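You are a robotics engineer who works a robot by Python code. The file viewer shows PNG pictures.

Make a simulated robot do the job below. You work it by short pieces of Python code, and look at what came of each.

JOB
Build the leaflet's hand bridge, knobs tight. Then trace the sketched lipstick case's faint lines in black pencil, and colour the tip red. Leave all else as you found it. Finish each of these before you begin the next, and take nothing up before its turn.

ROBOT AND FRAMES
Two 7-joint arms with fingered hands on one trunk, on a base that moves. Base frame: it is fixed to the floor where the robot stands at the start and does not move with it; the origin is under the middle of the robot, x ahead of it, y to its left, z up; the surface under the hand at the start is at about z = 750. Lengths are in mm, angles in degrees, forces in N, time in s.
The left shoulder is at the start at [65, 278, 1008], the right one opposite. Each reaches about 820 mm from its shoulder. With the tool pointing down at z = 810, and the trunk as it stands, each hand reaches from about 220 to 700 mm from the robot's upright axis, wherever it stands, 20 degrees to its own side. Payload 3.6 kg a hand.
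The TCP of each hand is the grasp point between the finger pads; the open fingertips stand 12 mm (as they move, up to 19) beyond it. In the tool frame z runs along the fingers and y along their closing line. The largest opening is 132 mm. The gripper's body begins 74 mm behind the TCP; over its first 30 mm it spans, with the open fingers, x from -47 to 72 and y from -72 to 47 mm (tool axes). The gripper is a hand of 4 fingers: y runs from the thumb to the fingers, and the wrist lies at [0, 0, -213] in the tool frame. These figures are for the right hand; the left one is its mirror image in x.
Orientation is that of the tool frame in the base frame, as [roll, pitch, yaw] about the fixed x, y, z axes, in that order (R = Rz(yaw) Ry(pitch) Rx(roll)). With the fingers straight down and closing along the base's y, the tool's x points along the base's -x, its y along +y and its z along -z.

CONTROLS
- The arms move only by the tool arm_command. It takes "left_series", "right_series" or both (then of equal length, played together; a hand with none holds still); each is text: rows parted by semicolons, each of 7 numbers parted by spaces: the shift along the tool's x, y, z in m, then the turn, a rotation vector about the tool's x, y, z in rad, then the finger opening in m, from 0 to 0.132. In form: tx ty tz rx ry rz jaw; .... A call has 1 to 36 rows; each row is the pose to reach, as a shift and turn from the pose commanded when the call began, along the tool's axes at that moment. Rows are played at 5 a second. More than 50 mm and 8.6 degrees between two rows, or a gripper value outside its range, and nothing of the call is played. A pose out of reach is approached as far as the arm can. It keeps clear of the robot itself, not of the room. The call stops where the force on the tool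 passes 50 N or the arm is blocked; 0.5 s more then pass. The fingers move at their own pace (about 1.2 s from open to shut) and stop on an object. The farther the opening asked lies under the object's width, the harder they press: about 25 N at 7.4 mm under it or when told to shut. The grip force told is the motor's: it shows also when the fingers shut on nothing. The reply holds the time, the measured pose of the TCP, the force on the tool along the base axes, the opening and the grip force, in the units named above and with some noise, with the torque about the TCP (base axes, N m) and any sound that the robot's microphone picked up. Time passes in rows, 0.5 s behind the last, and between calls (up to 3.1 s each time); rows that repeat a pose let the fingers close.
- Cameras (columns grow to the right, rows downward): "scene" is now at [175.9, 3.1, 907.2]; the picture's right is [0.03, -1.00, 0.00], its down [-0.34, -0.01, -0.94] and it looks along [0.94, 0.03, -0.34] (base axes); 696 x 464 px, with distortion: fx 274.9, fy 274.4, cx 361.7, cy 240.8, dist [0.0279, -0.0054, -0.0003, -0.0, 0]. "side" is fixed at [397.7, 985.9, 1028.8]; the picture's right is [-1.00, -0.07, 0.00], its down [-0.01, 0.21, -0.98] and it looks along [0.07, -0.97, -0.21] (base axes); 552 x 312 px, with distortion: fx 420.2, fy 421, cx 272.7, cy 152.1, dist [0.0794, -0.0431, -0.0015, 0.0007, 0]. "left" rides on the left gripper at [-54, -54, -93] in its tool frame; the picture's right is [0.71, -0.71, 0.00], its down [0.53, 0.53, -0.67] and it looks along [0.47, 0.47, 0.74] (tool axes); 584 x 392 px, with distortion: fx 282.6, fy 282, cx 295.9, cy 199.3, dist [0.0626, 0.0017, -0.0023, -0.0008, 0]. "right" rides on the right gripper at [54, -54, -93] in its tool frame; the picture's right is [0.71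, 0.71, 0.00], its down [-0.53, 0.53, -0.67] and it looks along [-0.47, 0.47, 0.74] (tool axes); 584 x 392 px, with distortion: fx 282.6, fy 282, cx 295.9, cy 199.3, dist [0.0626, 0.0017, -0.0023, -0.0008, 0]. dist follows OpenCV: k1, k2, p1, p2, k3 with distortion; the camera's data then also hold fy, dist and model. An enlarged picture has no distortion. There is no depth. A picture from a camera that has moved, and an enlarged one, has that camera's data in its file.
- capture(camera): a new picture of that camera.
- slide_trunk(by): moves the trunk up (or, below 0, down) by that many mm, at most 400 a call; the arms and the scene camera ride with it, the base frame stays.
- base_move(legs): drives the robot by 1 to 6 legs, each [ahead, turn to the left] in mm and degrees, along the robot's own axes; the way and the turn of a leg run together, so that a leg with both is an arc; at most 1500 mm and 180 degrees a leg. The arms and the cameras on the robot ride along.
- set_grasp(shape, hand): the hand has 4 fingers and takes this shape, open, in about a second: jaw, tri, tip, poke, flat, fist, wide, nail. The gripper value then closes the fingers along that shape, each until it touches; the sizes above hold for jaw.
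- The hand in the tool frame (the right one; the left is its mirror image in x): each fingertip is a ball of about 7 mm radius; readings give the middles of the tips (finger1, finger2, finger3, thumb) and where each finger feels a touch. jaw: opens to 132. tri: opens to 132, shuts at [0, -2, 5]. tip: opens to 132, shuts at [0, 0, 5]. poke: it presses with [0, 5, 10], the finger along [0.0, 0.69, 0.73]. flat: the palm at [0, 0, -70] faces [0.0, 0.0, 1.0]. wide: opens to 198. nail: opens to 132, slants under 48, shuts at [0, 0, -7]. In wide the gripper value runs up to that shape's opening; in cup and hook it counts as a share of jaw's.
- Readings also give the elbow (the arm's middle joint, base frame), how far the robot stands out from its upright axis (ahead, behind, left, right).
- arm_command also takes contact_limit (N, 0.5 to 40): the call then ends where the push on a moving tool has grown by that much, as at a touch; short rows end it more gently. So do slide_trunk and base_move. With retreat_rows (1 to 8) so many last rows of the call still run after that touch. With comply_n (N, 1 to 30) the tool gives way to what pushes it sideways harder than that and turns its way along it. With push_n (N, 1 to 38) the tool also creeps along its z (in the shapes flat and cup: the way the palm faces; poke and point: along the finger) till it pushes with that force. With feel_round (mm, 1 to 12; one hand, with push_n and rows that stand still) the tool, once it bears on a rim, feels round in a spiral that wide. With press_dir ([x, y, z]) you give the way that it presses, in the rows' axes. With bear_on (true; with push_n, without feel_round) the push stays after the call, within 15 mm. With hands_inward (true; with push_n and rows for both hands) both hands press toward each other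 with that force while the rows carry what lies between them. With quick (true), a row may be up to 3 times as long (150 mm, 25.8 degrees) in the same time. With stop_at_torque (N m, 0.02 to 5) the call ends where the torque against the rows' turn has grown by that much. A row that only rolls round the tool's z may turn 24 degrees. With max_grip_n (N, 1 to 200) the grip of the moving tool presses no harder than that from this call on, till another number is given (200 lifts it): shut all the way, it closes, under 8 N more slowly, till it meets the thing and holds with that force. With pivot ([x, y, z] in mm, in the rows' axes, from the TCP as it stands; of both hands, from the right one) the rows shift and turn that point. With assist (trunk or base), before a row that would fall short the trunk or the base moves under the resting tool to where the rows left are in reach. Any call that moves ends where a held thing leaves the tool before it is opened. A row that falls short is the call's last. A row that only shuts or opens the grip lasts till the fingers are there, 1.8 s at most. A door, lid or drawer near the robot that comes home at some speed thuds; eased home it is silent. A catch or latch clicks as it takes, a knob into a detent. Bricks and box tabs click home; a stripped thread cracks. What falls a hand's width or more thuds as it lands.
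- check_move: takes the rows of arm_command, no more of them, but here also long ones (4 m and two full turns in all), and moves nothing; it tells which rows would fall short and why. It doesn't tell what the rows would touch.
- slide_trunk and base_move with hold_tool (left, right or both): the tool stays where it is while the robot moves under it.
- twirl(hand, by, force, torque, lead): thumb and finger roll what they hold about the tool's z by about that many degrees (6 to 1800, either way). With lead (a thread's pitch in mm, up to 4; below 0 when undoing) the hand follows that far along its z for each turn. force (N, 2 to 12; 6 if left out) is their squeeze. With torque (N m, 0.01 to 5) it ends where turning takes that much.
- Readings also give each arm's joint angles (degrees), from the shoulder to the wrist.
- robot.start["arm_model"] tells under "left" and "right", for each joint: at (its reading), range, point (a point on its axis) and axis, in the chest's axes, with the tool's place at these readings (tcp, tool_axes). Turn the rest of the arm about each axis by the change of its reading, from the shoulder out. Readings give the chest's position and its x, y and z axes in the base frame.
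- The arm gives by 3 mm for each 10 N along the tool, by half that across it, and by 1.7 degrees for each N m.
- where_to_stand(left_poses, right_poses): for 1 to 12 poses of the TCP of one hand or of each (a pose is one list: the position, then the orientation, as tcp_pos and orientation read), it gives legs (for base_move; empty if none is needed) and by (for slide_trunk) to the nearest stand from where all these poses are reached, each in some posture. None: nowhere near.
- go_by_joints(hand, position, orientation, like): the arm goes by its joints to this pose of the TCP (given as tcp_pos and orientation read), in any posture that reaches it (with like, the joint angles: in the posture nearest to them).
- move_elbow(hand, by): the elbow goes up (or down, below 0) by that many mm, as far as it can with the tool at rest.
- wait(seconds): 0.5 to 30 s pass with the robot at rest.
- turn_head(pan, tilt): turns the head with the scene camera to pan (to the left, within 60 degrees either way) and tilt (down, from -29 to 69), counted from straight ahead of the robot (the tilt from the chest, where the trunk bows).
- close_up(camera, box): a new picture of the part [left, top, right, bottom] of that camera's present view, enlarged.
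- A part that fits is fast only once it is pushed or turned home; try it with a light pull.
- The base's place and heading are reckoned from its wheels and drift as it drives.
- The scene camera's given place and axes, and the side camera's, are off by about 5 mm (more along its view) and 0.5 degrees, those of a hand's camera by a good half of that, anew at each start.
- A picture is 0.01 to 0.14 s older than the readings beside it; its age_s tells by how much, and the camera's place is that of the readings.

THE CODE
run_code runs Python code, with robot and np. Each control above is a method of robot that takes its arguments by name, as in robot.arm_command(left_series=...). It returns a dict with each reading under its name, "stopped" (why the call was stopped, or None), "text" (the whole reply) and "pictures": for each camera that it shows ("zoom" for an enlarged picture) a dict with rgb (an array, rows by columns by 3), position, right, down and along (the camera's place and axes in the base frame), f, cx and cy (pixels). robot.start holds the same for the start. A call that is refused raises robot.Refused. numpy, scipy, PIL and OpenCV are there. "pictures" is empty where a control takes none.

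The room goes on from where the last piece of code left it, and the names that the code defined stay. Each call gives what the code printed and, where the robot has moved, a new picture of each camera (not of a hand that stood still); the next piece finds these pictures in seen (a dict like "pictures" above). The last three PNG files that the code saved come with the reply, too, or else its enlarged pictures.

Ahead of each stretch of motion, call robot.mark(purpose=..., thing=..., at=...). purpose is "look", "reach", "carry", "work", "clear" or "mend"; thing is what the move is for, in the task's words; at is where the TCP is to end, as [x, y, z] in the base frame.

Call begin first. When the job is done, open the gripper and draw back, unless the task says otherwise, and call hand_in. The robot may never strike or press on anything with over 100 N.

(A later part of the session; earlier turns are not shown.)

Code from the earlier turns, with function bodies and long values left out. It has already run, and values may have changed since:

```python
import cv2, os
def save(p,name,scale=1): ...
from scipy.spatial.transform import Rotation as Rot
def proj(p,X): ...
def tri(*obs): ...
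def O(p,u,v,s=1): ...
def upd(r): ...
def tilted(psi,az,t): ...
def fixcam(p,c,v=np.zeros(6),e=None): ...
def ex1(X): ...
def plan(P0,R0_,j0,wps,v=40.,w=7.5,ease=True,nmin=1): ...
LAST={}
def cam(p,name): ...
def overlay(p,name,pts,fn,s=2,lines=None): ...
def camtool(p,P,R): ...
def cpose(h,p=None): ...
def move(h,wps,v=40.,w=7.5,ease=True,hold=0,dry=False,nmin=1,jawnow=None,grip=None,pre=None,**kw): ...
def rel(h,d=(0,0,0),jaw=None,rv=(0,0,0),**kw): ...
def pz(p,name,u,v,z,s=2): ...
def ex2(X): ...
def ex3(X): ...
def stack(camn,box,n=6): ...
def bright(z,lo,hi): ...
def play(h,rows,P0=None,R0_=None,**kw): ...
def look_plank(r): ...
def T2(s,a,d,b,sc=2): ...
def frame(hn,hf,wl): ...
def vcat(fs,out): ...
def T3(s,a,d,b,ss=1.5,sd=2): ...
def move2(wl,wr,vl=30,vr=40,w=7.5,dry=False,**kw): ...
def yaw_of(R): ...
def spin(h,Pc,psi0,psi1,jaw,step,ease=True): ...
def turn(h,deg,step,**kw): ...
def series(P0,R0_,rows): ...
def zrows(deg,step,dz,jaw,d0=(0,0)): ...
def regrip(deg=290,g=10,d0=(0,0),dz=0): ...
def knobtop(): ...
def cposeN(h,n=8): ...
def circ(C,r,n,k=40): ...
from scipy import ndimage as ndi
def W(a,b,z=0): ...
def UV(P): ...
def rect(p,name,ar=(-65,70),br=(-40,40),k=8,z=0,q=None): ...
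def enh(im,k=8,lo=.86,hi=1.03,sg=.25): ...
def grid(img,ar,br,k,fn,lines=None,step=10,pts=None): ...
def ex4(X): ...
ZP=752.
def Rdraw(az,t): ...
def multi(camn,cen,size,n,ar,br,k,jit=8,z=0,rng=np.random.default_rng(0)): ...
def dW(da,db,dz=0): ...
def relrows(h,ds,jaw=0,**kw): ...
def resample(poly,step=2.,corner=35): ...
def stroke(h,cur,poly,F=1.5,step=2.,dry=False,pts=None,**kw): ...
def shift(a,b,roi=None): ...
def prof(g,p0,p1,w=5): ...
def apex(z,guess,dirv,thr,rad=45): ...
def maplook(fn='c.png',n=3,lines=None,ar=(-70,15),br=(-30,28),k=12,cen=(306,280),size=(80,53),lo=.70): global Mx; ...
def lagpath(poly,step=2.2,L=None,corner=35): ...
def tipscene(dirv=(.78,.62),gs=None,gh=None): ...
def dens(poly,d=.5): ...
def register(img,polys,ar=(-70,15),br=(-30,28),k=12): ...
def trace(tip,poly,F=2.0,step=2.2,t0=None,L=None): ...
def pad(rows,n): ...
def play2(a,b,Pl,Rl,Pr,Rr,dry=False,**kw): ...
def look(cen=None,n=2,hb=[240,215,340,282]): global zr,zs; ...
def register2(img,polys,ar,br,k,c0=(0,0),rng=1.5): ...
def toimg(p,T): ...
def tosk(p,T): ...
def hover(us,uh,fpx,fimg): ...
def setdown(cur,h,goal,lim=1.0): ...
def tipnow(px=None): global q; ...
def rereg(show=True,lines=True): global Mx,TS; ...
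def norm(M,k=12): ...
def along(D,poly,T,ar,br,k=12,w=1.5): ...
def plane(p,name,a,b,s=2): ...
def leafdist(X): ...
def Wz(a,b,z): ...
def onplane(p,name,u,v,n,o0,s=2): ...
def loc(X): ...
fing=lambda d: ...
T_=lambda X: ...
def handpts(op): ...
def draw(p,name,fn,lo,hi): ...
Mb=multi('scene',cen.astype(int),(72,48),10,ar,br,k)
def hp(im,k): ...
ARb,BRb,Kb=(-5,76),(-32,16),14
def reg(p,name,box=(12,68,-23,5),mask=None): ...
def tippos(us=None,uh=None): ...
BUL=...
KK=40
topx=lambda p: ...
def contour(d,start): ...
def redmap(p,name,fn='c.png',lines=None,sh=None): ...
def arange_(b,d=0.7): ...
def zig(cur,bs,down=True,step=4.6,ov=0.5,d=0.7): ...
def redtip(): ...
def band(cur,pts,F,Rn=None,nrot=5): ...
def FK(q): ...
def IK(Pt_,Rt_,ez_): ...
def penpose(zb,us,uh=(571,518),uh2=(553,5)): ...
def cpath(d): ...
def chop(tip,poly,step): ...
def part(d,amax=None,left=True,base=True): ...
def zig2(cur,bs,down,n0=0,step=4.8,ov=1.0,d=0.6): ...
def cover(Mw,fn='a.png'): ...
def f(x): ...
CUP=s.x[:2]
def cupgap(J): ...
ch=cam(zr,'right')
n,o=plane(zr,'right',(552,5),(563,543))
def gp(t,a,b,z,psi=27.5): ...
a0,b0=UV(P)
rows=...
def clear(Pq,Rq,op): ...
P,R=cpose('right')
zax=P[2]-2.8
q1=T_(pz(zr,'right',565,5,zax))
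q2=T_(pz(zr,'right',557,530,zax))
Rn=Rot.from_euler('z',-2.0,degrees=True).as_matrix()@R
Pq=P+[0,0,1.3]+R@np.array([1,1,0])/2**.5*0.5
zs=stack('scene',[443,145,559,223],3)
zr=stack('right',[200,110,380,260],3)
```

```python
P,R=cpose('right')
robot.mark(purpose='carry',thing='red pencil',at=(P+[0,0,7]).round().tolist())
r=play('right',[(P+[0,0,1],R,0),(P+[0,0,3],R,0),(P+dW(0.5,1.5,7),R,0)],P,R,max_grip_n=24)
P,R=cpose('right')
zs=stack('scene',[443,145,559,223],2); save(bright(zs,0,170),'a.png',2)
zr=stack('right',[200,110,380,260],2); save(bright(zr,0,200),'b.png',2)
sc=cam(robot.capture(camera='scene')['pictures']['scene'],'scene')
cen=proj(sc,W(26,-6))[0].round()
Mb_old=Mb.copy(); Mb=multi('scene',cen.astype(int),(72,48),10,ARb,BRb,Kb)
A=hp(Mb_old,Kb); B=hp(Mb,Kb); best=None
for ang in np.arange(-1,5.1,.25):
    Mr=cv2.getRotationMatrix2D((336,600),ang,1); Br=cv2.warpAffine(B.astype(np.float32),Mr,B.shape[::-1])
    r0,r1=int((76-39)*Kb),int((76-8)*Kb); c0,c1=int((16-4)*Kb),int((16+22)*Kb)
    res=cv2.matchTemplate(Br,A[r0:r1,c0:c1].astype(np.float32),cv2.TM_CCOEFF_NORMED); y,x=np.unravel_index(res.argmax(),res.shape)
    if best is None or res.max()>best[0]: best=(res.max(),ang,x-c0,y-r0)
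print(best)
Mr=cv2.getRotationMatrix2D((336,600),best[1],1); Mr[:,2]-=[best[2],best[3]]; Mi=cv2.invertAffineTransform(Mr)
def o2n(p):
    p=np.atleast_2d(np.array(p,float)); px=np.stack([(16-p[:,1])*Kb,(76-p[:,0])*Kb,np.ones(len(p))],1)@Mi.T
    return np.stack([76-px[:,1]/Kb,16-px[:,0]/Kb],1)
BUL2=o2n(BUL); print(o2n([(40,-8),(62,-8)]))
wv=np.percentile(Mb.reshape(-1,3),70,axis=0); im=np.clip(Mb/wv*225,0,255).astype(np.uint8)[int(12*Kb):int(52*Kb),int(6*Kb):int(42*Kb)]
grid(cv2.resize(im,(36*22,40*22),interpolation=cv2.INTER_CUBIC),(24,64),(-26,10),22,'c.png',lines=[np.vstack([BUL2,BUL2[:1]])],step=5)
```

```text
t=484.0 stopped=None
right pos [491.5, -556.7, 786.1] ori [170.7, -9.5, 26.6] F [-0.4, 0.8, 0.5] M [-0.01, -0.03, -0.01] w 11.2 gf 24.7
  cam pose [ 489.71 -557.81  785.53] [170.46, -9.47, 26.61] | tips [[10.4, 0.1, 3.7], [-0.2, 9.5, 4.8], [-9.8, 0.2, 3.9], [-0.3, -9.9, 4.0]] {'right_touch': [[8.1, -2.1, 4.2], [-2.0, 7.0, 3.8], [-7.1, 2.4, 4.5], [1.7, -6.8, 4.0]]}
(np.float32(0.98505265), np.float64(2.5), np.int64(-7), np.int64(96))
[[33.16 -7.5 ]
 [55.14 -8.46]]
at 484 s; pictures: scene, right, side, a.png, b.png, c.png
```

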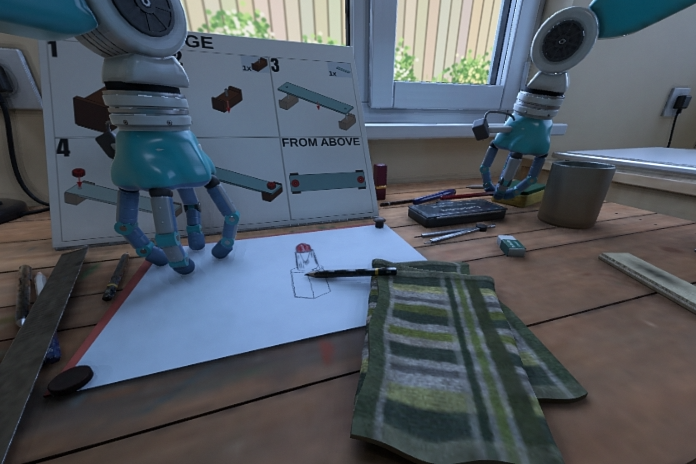

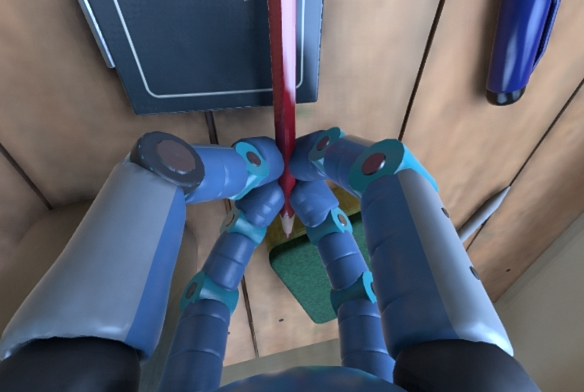

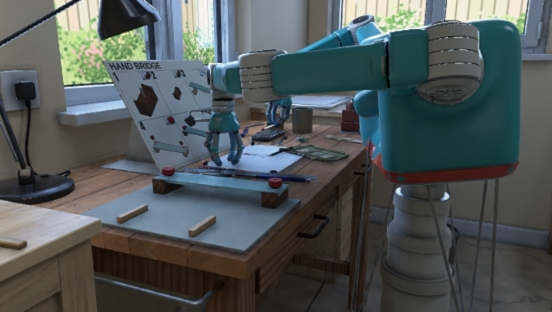

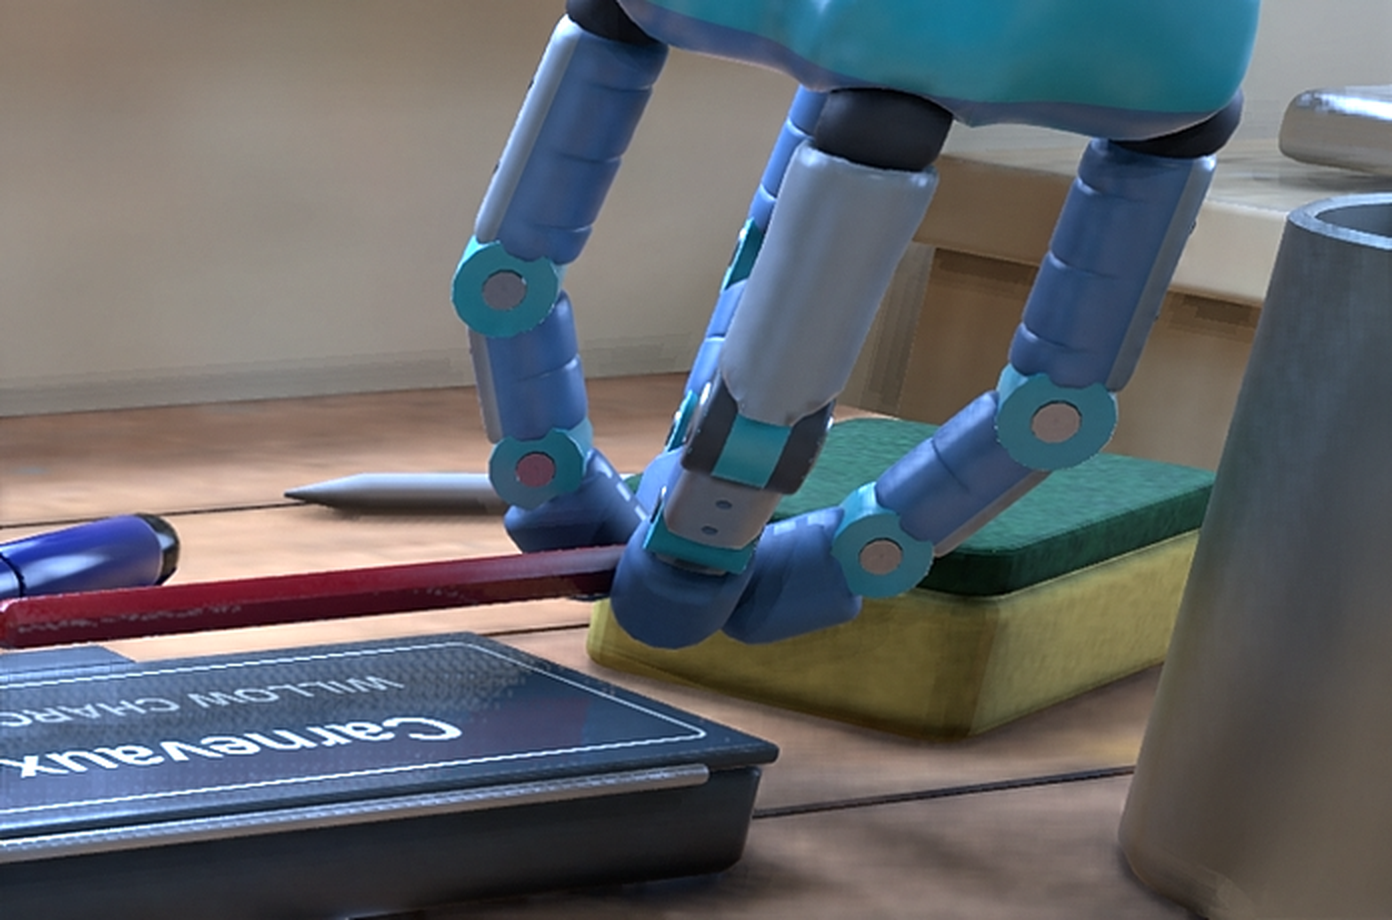

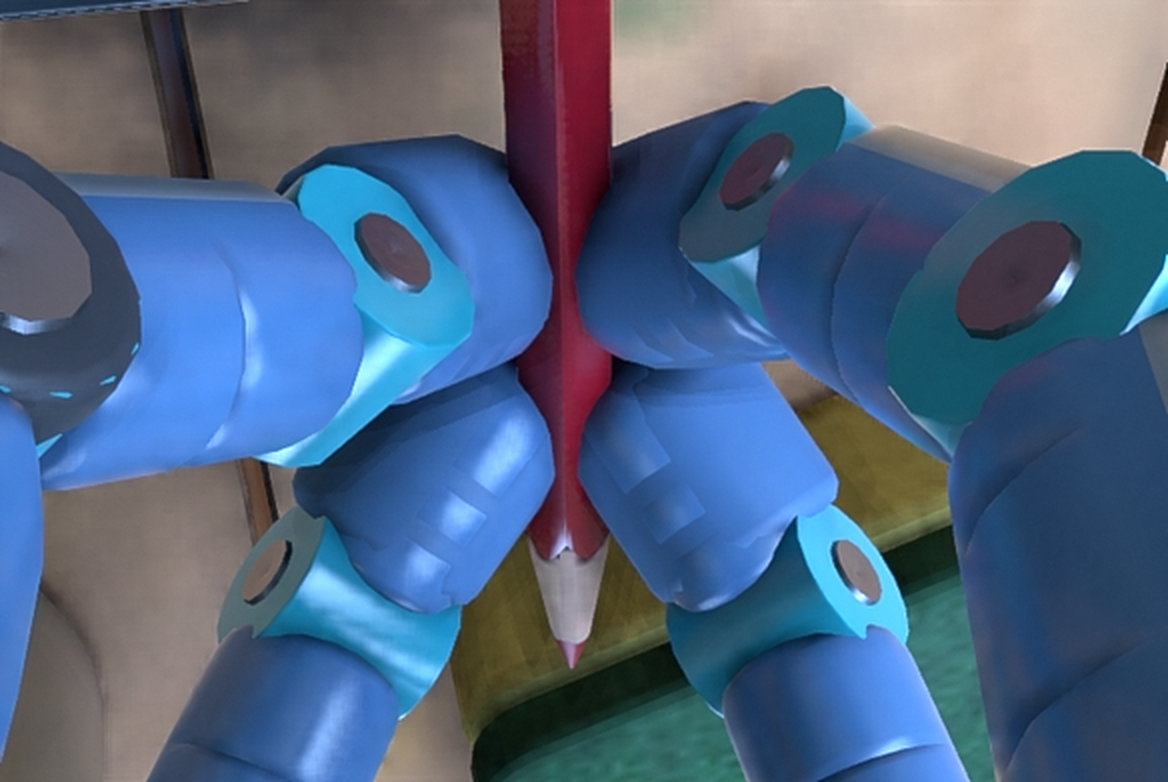

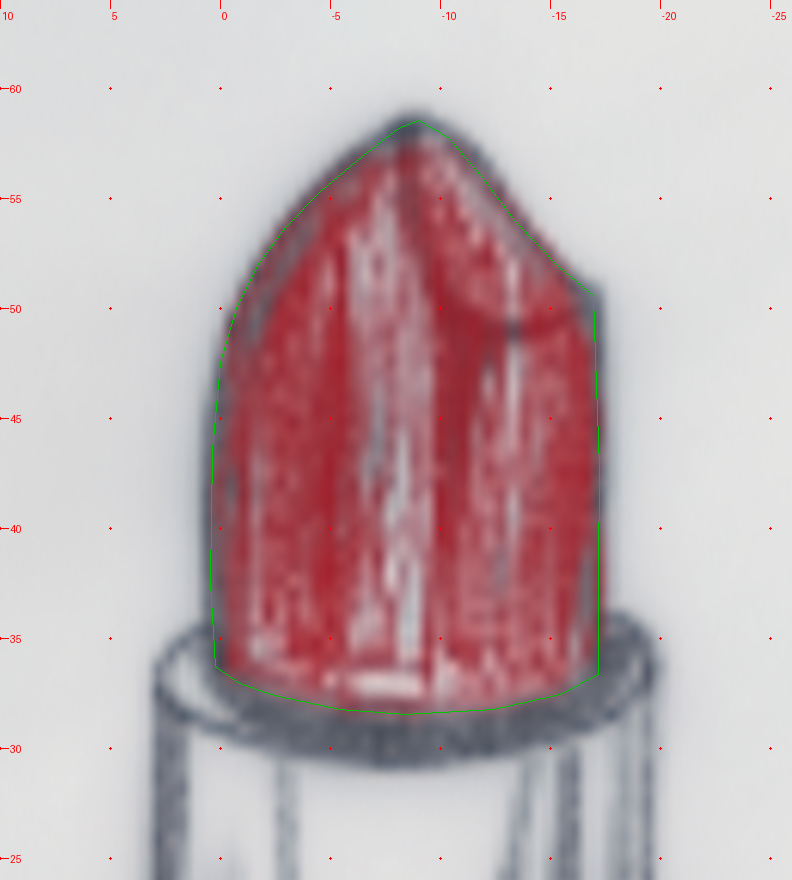

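```python
P,R=cpose('right')
n,o=plane(zr,'right',(555,5),(572,668))
for u in [(5,623),(300,596),(540,575),(610,569)]:
    x=R.T@(onplane(zs,'scene',*u,n,o)-P); print('along',round((x[0]-x[1])/2**.5,1),'z',round(x[2],1))
tipT=R.T@(onplane(zr,'right',572,668,R[:,2],P+R[:,2]*3.8)-P); print(tipT,np.linalg.norm(tipT[:2]))
rearT=tipT+np.array([1,-1,0])/2**.5*157
AZ,TT=-107,77; Rd=Rdraw(AZ,TT)
for tp in [(32,-8),(57,-8),(34,-14),(52,-14)]:
    X=W(*tp)-Rd@tipT+handpts(8)@Rd.T; U=np.array([UV(x) for x in X]); low=X[:,2]<ZP+24
    print(tp,'lowest',(X[:,2].min()-ZP).round(1),'min a of low parts',U[low,0].min().round(1),'b range',U[low,1].min().round(),'knob',np.linalg.norm(U[low]-[84,-128],axis=1).min().round())
wps=[(P+[0,8,50],R,0),(Wz(72,-215,850),Rdraw(-107,40),0),(W(46,-60,45)-Rdraw(AZ,72)@tipT,Rdraw(AZ,72),0),(W(42,-6,9)-Rd@tipT,Rd,0)]
rows=move('right',wps,v=38,w=7,dry=True)
for Pq,Rq,_ in rows:
    tp=Pq+Rq@tipT; rr_=Pq+Rq@rearT; X=Pq+handpts(8)@Rq.T
    print(UV(Pq).round(),round(Pq[2]),'tip',UV(tp).round(),round(tp[2]),'rear',UV(rr_).round(),round(rr_[2]),'low',X[:,2].min().round(),clear(Pq,Rq,8))
```

```text
along 124.0 z 2.2
along 74.0 z 2.2
along 30.9 z 2.4
along 17.8 z 2.4
[-27.43  25.99   3.8 ] 37.78933052379807
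(32, -8) lowest 8.3 min a of low parts -3.2 b range -111.0 knob 32.0
(57, -8) lowest 8.3 min a of low parts 21.8 b range -111.0 knob 19.0
(34, -14) lowest 8.3 min a of low parts -1.2 b range -117.0 knob 27.0
(52, -14) lowest 8.3 min a of low parts 16.8 b range -117.0 knob 14.0
16 rows: every row is in reach
right fingertips at the last pose, as now bent (base frame): [[565.0, -187.0, 806.0], [564.0, -190.0, 792.0], [551.0, -186.0, 793.0], [552.0, -183.0, 806.0]]
[ 104. -366.] 804 tip [ 104. -404.] 800 rear [ 103. -247.] 800 low 790.0 [23.8, 27.6, 11.4]
[ 100. -349.] 835 tip [ 100. -387.] 831 rear [  99. -230.] 831 low 821.0 [50.8, 62.5, 27.4]
[  97. -338.] 838 tip [  98. -375.] 830 rear [  94. -219.] 847 low 823.0 [53.4, 70.3, 33.1]
[  93. -315.] 840 tip [  94. -351.] 828 rear [  88. -198.] 862 low 825.0 [55.3, 87.6, 43.4]
[  88. -291.] 842 tip [  89. -326.] 826 rear [  82. -178.] 878 low 827.0 [57.4, 105.7, 58.3]
[  83. -268.] 845 tip [  84. -300.] 825 rear [  76. -159.] 893 low 829.0 [59.7, 119.1, 73.7]
[  78. -244.] 847 tip [  79. -274.] 824 rear [  72. -141.] 907 low 832.0 [62.0, 135.1, 84.6]
[  73. -219.] 848 tip [  73. -246.] 822 rear [  68. -123.] 920 low 831.0 [61.6, 147.0, 95.2]
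[  68. -187.] 847 tip [  68. -211.] 818 rear [  63. -101.] 929 low 828.0 [58.8, 159.9, 108.8]
[  62. -153.] 844 tip [  62. -173.] 812 rear [ 58. -77.] 936 low 824.0 [53.9, 176.4, 131.0]
[  57. -118.] 841 tip [  57. -134.] 806 rear [ 53. -53.] 941 low 819.0 [49.2, 198.8, 159.4]
[ 51. -83.] 837 tip [ 51. -95.] 801 rear [ 48. -31.] 944 low 814.0 [44.8, 225.8, 192.1]
[ 48. -62.] 833 tip [ 48. -70.] 796 rear [ 46. -22.] 946 low 807.0 [37.7, 243.3, 213.4]
[ 45. -29.] 818 tip [ 44. -35.] 780 rear [42.  7.] 932 low 790.0 [20.6, 272.9, 247.0]
[43. -9.] 804 tip [ 43. -14.] 766 rear [41. 23.] 919 low 775.0 [5.4, 291.1, 267.3]
[43. -1.] 799 tip [42. -6.] 761 rear [40. 29.] 914 low 769.0 [-0.4, 298.2, 275.1]
at 484 s; pictures: scene, side
```

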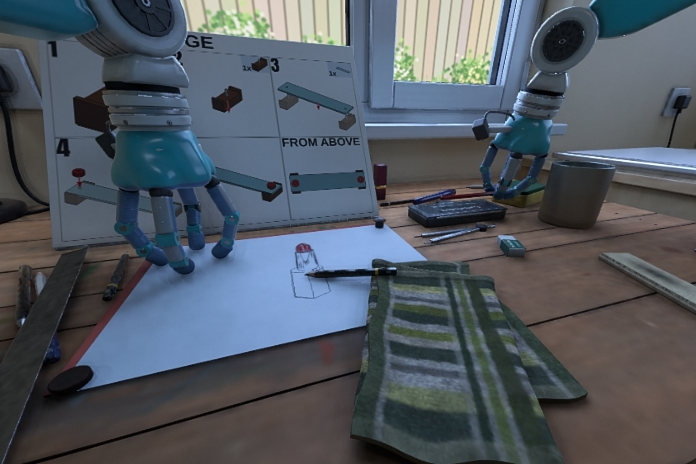

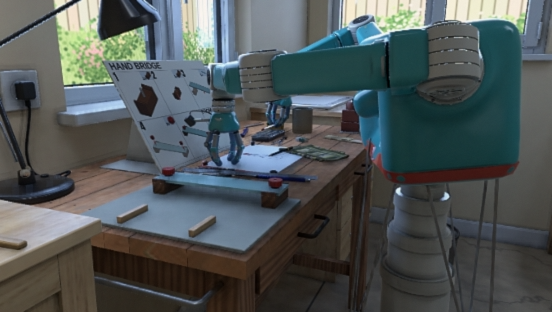

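```python
robot.mark(purpose='carry',thing='red pencil',at=wps[-1][0].round().tolist())
r=move('right',wps,v=38,w=7)
print(r['right_elbow'],r['right_joint angles'],r['left_ft_force'],r.get('left_still pressing with'),cupgap(FK(np.array(r['right_joint angles']))[2]))
look(n=3,hb=[240,205,340,272])
```

```text
t=487.6 stopped=None
right pos [554.7, -189.6, 799.1] ori [-108.0, -43.4, -4.4] F [0.4, -0.1, -0.5] M [-0.04, 0.03, -0.02] w 11.3 gf 23.8
  cam pose [ 554.16 -189.37  800.08] [-108.15, -43.3, -4.2] | tips [[10.4, 0.1, 3.7], [-0.2, 9.5, 4.8], [-9.8, 0.2, 3.9], [-0.3, -9.9, 4.0]] {'right_touch': [[7.1, -2.1, 3.6], [-2.3, 6.9, 3.8], [-7.1, 1.6, 4.2], [1.9, -6.9, 3.7]]}
[268.2, -556.6, 910.8] [30.3, 70.9, -42.2, 111.6, 149.6, -29.9, 47.1] [-0.2, -0.3, 6.0] 6 70
at 488 s; pictures: scene, right, side, a.png, b.png
```

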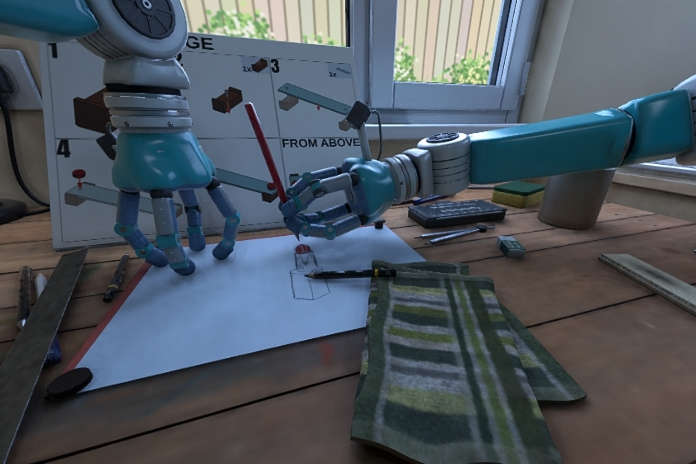

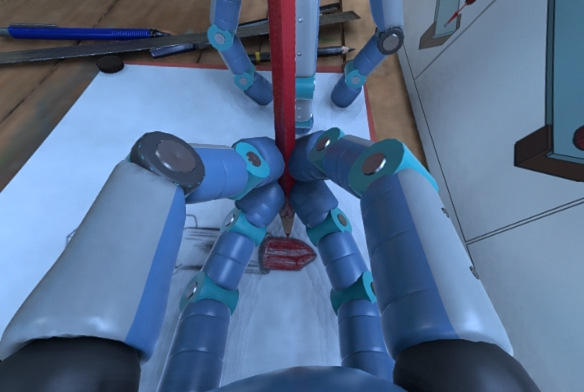

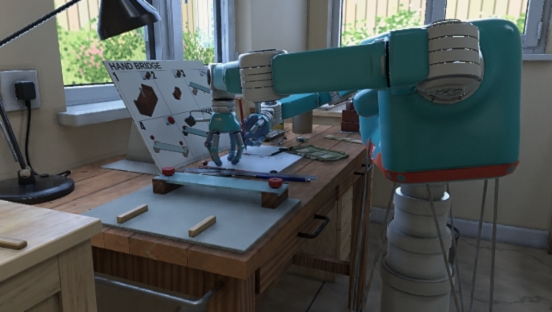

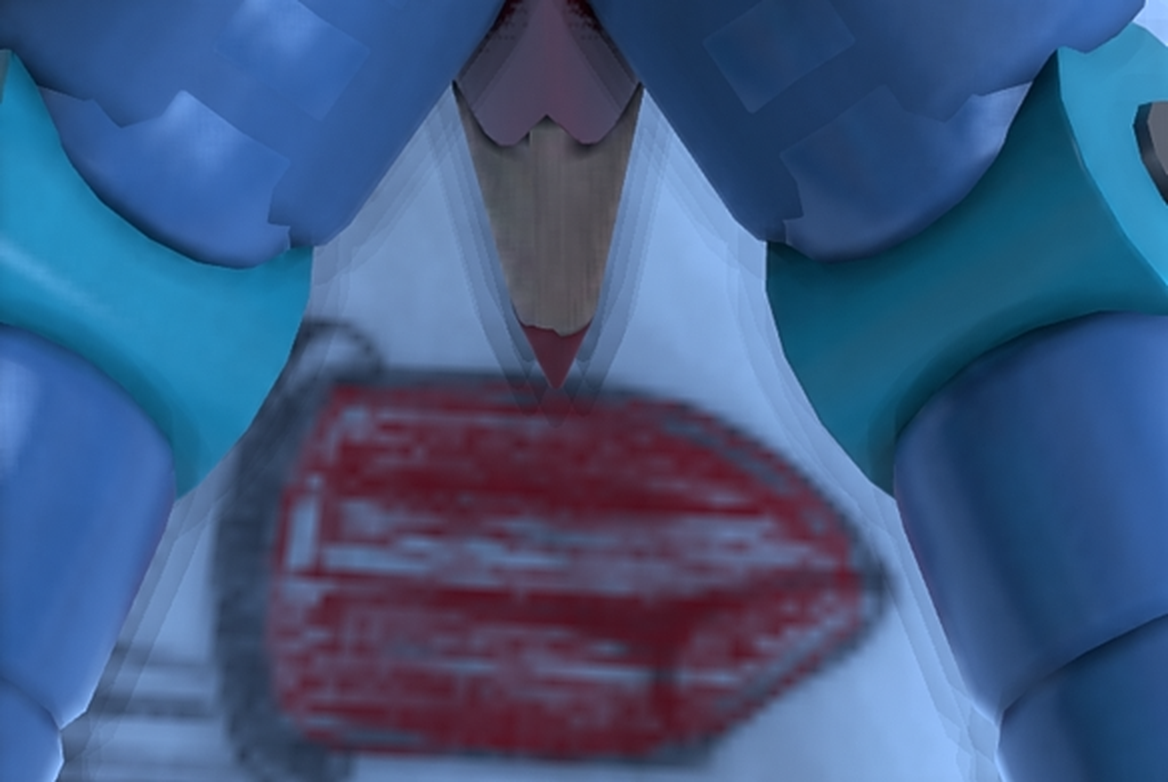

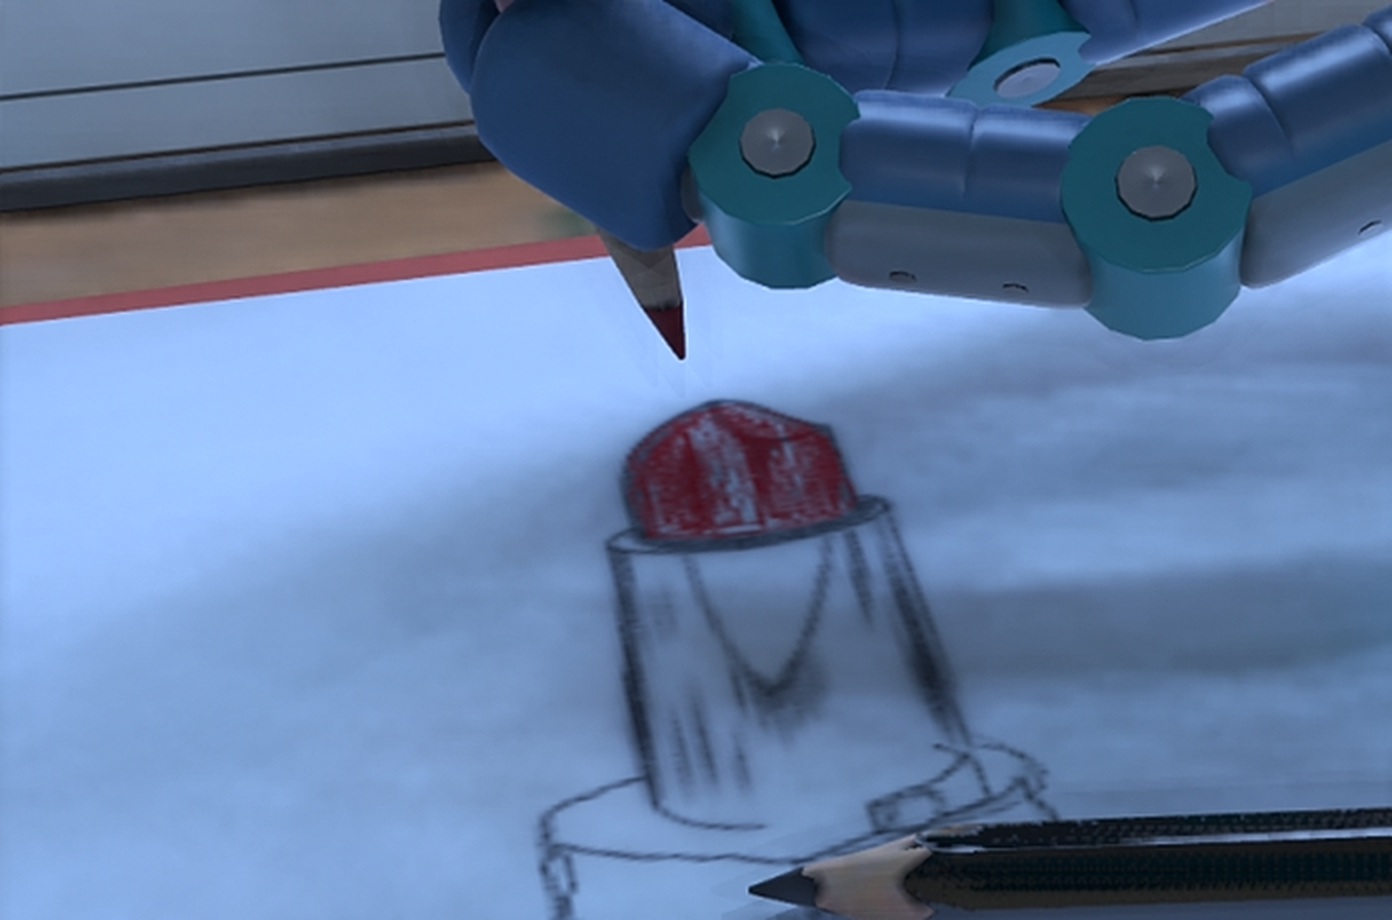

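```python
shs,q,_=reg(zs,'scene',(0,58,-23,5)); shh,q2,_=reg(zr,'right',(36,60,-16,-1)); print(shs,q,shh,q2)
ch=dict(cam(zr,'right')); ch['position']=ch['position']-dW(*shh); cs=dict(cam(zs,'scene')); cs['position']=cs['position']-dW(*shs)
Xt,e=tri(O(ch,557,390,2),O(cs,683,360,2)); print('tip',UV(Xt),Xt[2]-ZP,e)
P,R=cpose('right'); print('model',UV(P+R@tipT)-shh,(P+R@tipT)[2]-ZP)
assert q2>.8 and max(e)<.8
cur=UV(Xt); h=Xt[2]-ZP; goal=np.array([50.,-5.6])
robot.mark(purpose='work',thing='lipstick tip (colour red)',at=(P+dW(*(goal-cur),-h)).round().tolist())
r=setdown(cur,h,goal)
look(n=3,hb=[240,205,340,272])
```

```text
[0.   0.71] 1.0 [-3.5  -0.14] 0.93
tip [44.24 -5.24] 10.387089938235363 [0.0, 0.0]
model [44.28 -5.13] 10.434646639110724
shift [ 5.76 -0.36]
t=490.3 stopped=stopped in row 9 (right hand): the force on the tool changed by as much as was asked; the commanded pose now lies on the row's line, as far along as the tool got
right pos [562.8, -191.1, 787.5] ori [-108.0, -43.4, -4.3] F [0.5, 0.4, 1.5] M [0.02, 0.01, 0.02] w 11.3 gf 24.6
  cam pose [ 560.44 -191.01  788.44] [-108.0, -43.37, -4.35] | tips [[10.4, 0.1, 3.7], [-0.2, 9.5, 4.8], [-9.8, 0.2, 3.9], [-0.3, -9.9, 4.0]] {'right_touch': [[6.7, -1.4, 3.6], [-1.0, 6.8, 4.7], [-7.3, 2.1, 3.4], [2.3, -7.1, 4.1]]}
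at 490 s; pictures: scene, right, side, a.png, b.png
```

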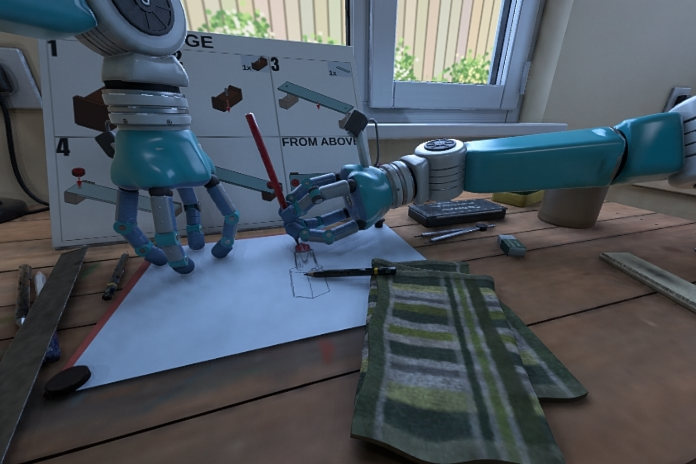

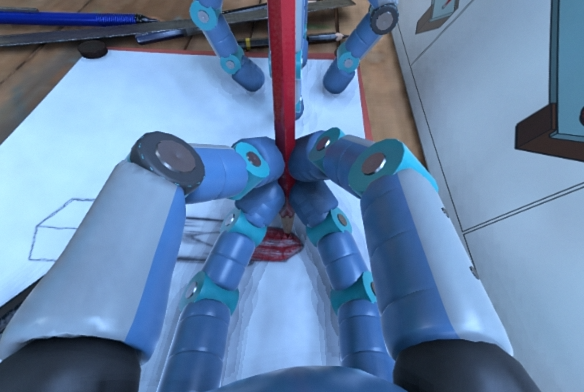

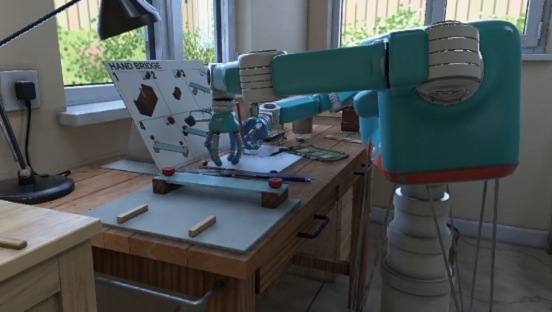

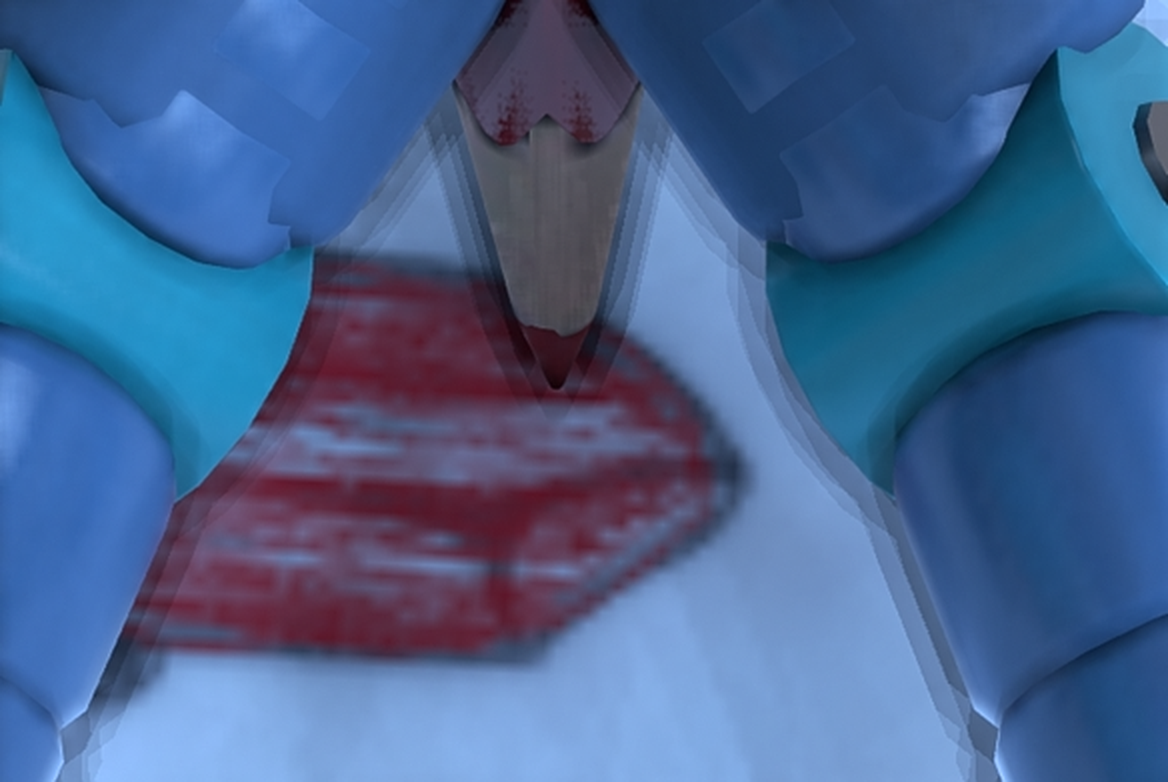

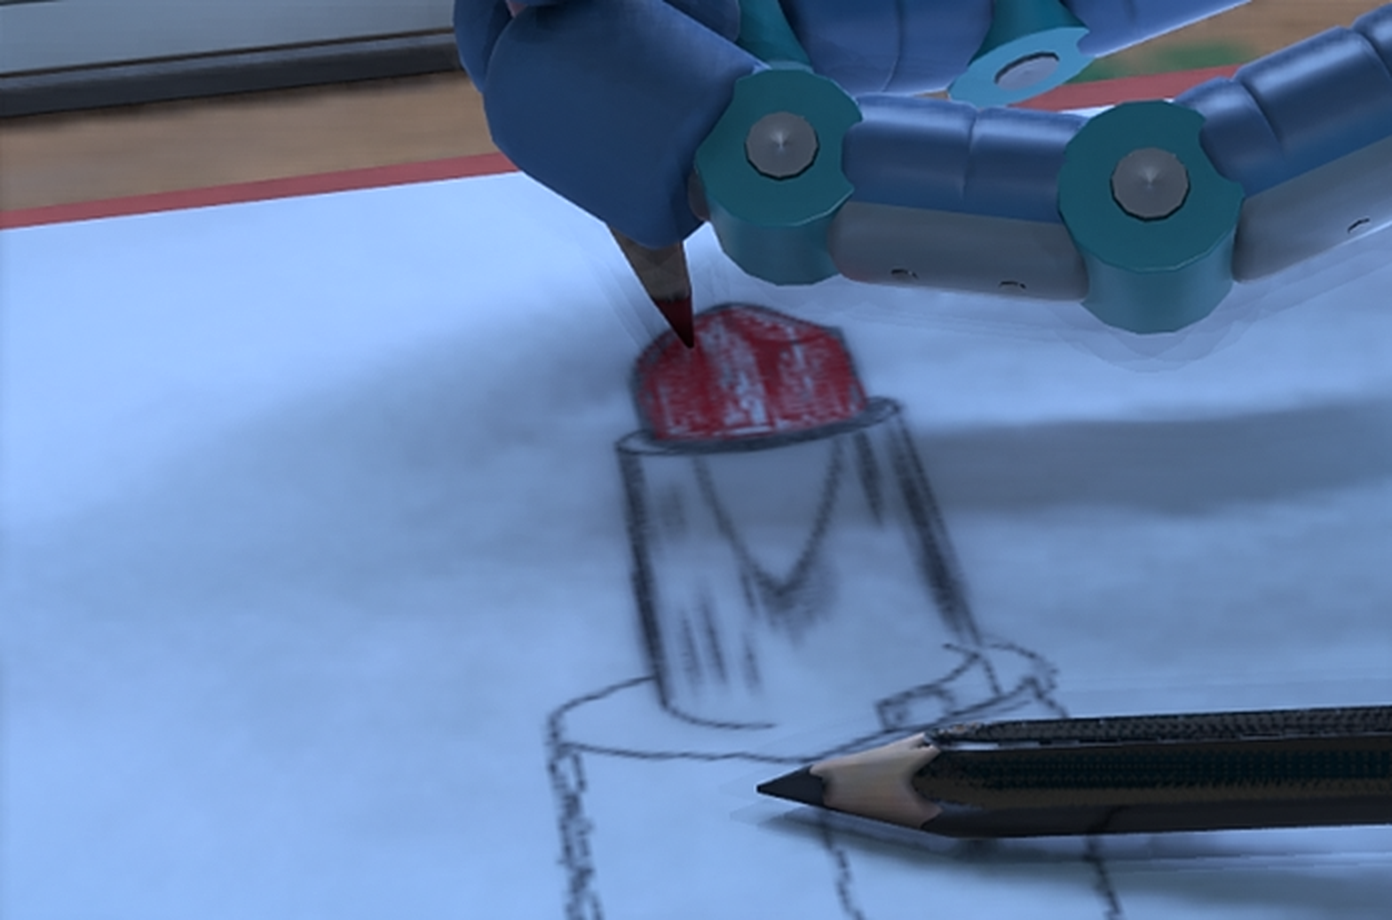

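```python
mk=np.zeros((40*KK,30*KK),np.uint8)
cv2.fillPoly(mk,[np.stack([(BUL2[:,1]+24)*KK,(BUL2[:,0]-25)*KK],-1).round().astype(np.int32)],1); DT2=ndi.distance_transform_edt(mk)/KK
def arange_(b,d=0.7):
    i=np.nonzero(DT2[:,int(round((b+24)*KK))]>=d)[0]; return i[0]/KK+25,i[-1]/KK+25
def tippos(us):
    s_,q,_=reg(zs,'scene',(-2,32,-23,5)); t=UV(pz(zs,'scene',*us,ZP))-s_; print('tip',t.round(2),s_.round(2),q); return t
def redmap(p,name,fn='c.png',lines=None):
    sh,q,_=reg(p,name,(-2,32,-23,5)); print('reg',sh,q)
    im=rect(p,name,(24+sh[0],64+sh[0]),(-26+sh[1],10+sh[1]),22).astype(float)
    wv=np.percentile(im.reshape(-1,3),85,axis=0); im=np.clip(im/wv*225,0,255)
    grid(im.astype(np.uint8),(24,64),(-26,10),22,fn,lines=lines,step=5); return im
t=tippos((692,348)); cur=t.copy()
pre=[np.array([54.6,-5.7])]
pts,done,down=zig2(pre[-1],np.arange(-5.85,-10,-.29),True,1,step=5.2,ov=1.0); pts=pre+pts; print(len(pts),np.round(done,2),down)
robot.mark(purpose='work',thing='lipstick tip (colour red)',at=(cpose('right')[0]+dW(*(pts[-1]-cur))).round().tolist())
r=band(cur,pts,2.6); cur=pts[-1]
look(n=4,hb=[240,205,340,272]); im=redmap(zs,'scene'); print(cur,cupgap(FK(np.array(r['right_joint angles']))[2]))
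```

```text
tip [50.23 -4.92] [0. 1.] 0.99
34 [-5.85 -6.14 -6.43 -6.72 -7.01 -7.3 ] True
t=497.6 stopped=None
right pos [568.4, -197.2, 789.2] ori [-108.0, -43.3, -4.4] F [0.0, 1.0, 2.4] M [0.0, 0.04, -0.03] w 11.3 gf 23.8
  cam pose [ 566.73 -196.59  788.71] [-108.02, -43.32, -4.23] | tips [[9.2, 1.1, 3.4], [0.3, 9.3, 4.0], [-9.8, 0.2, 3.9], [-0.3, -9.9, 4.0]] {'right_touch': [[7.0, -1.9, 3.0], [-2.4, 6.5, 4.4], [-7.6, 1.8, 3.7], [1.8, -6.7, 4.0]]}
[263.8, -547.2, 882.0] [26.5, 65.3, -34.9, 107.5, 140.2, -35.5, 53.4] [0.3, -0.9, 4.8] 6
reg [0.29 0.5 ] 0.99
[56.88 -7.3 ] 61
at 498 s; pictures: scene, right, side, a.png, b.png, c.png
```

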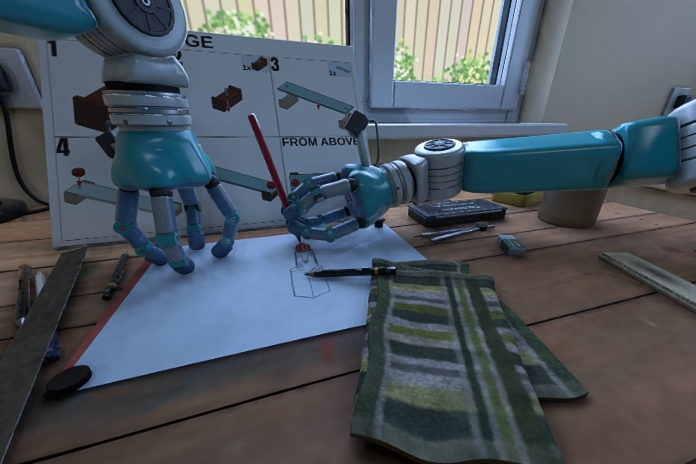

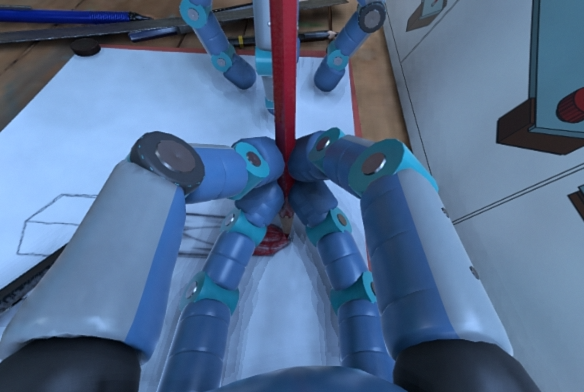

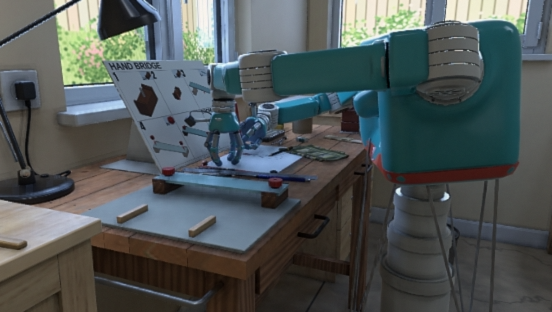

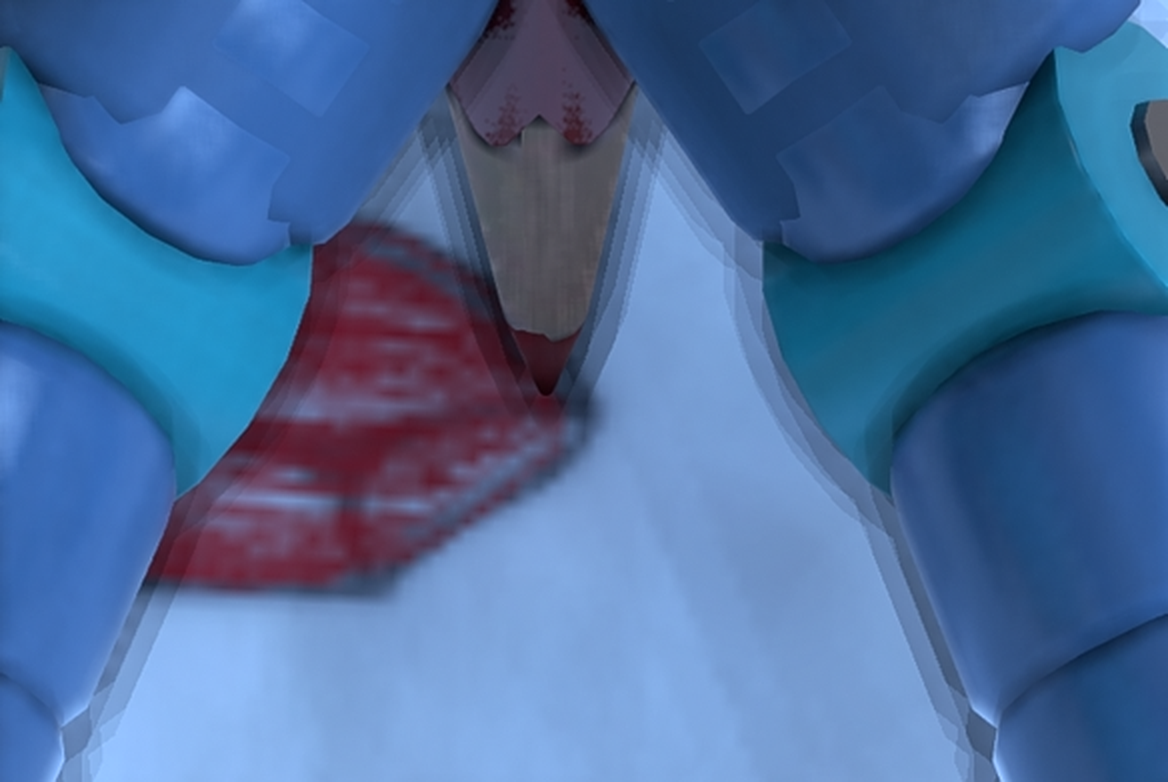

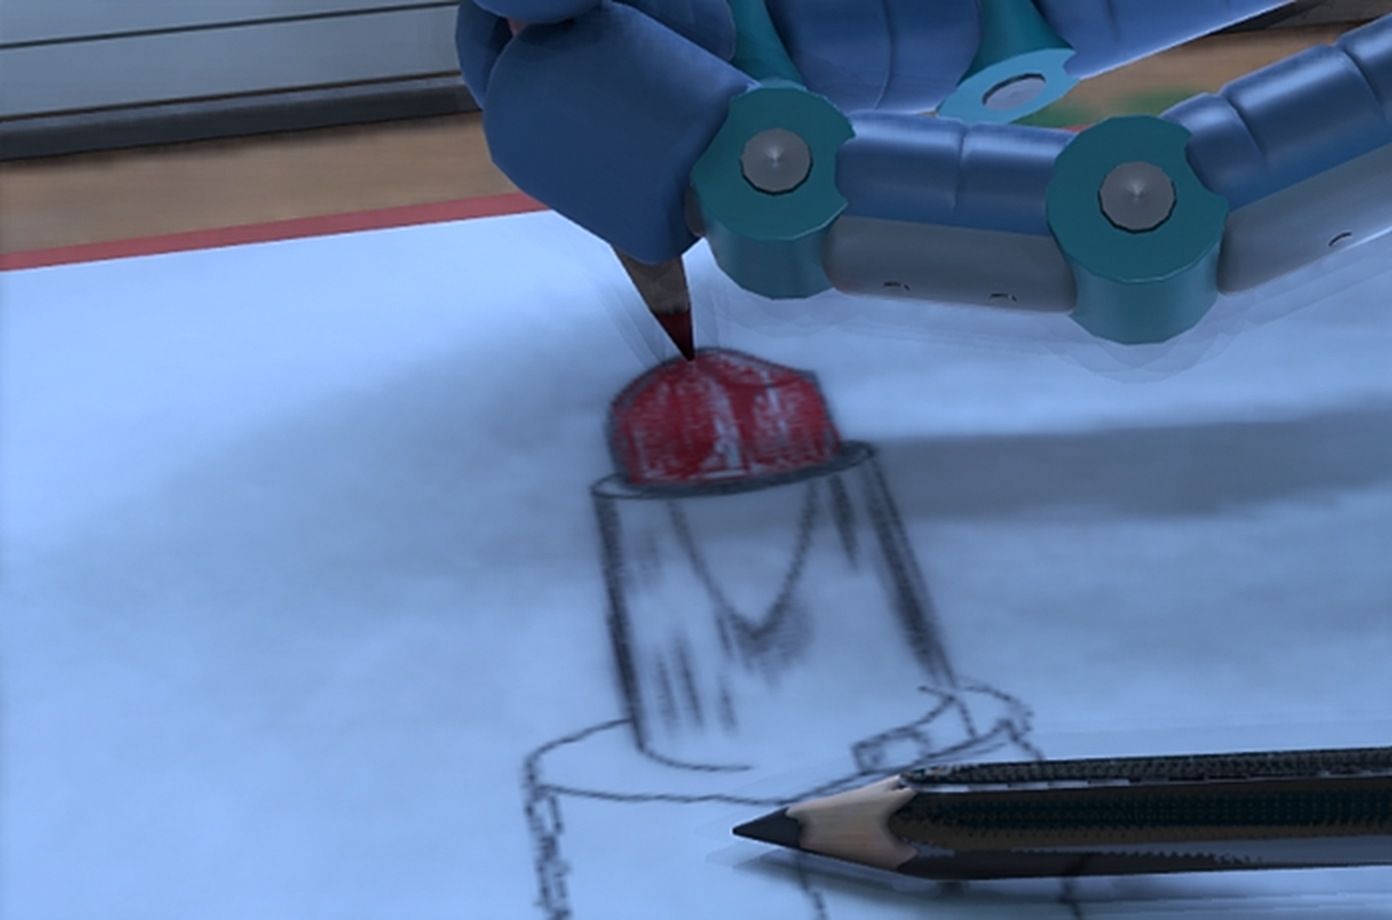

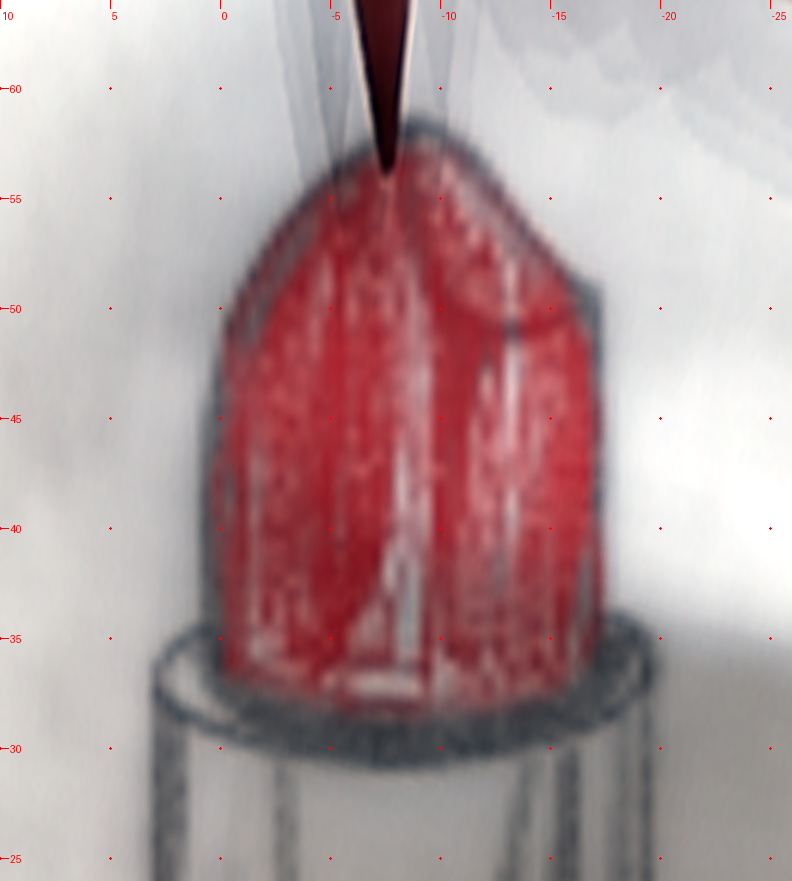

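```python
zd=stack('side',[280,70,400,150],3); save(bright(zd,0,170),'a.png',2)
ze=stack('scene',[560,100,696,290],1); save(bright(ze,0,190),'b.png',2)
zk=stack('scene',[300,180,450,290],2); save(bright(zk,0,170),'c.png',2)
P,R=cpose('right'); q0=np.array(LAST['r']['right_joint angles'])
for da in(0,-12,-25):
    q,J=IK(P+dW(da,0),R,882); print(da,q,J[3].round(),J[4].round(),J[5].round(),cupgap(J))
```

```text
0 [ 27.  66. -36. 107. 141. -35.  52.] [ 266. -550.  882.] [ 353. -515.  859.] [ 507. -395.  837.] 60
-12 [ 25.  66. -35. 110. 140. -34.  53.] [ 259. -552.  882.] [ 345. -515.  859.] [ 496. -391.  837.] 64
-25 [ 24.  67. -35. 113. 139. -32.  54.] [ 252. -555.  882.] [ 337. -515.  859.] [ 483. -387.  837.] 68
at 498 s; pictures: a.png, b.png, c.png
```

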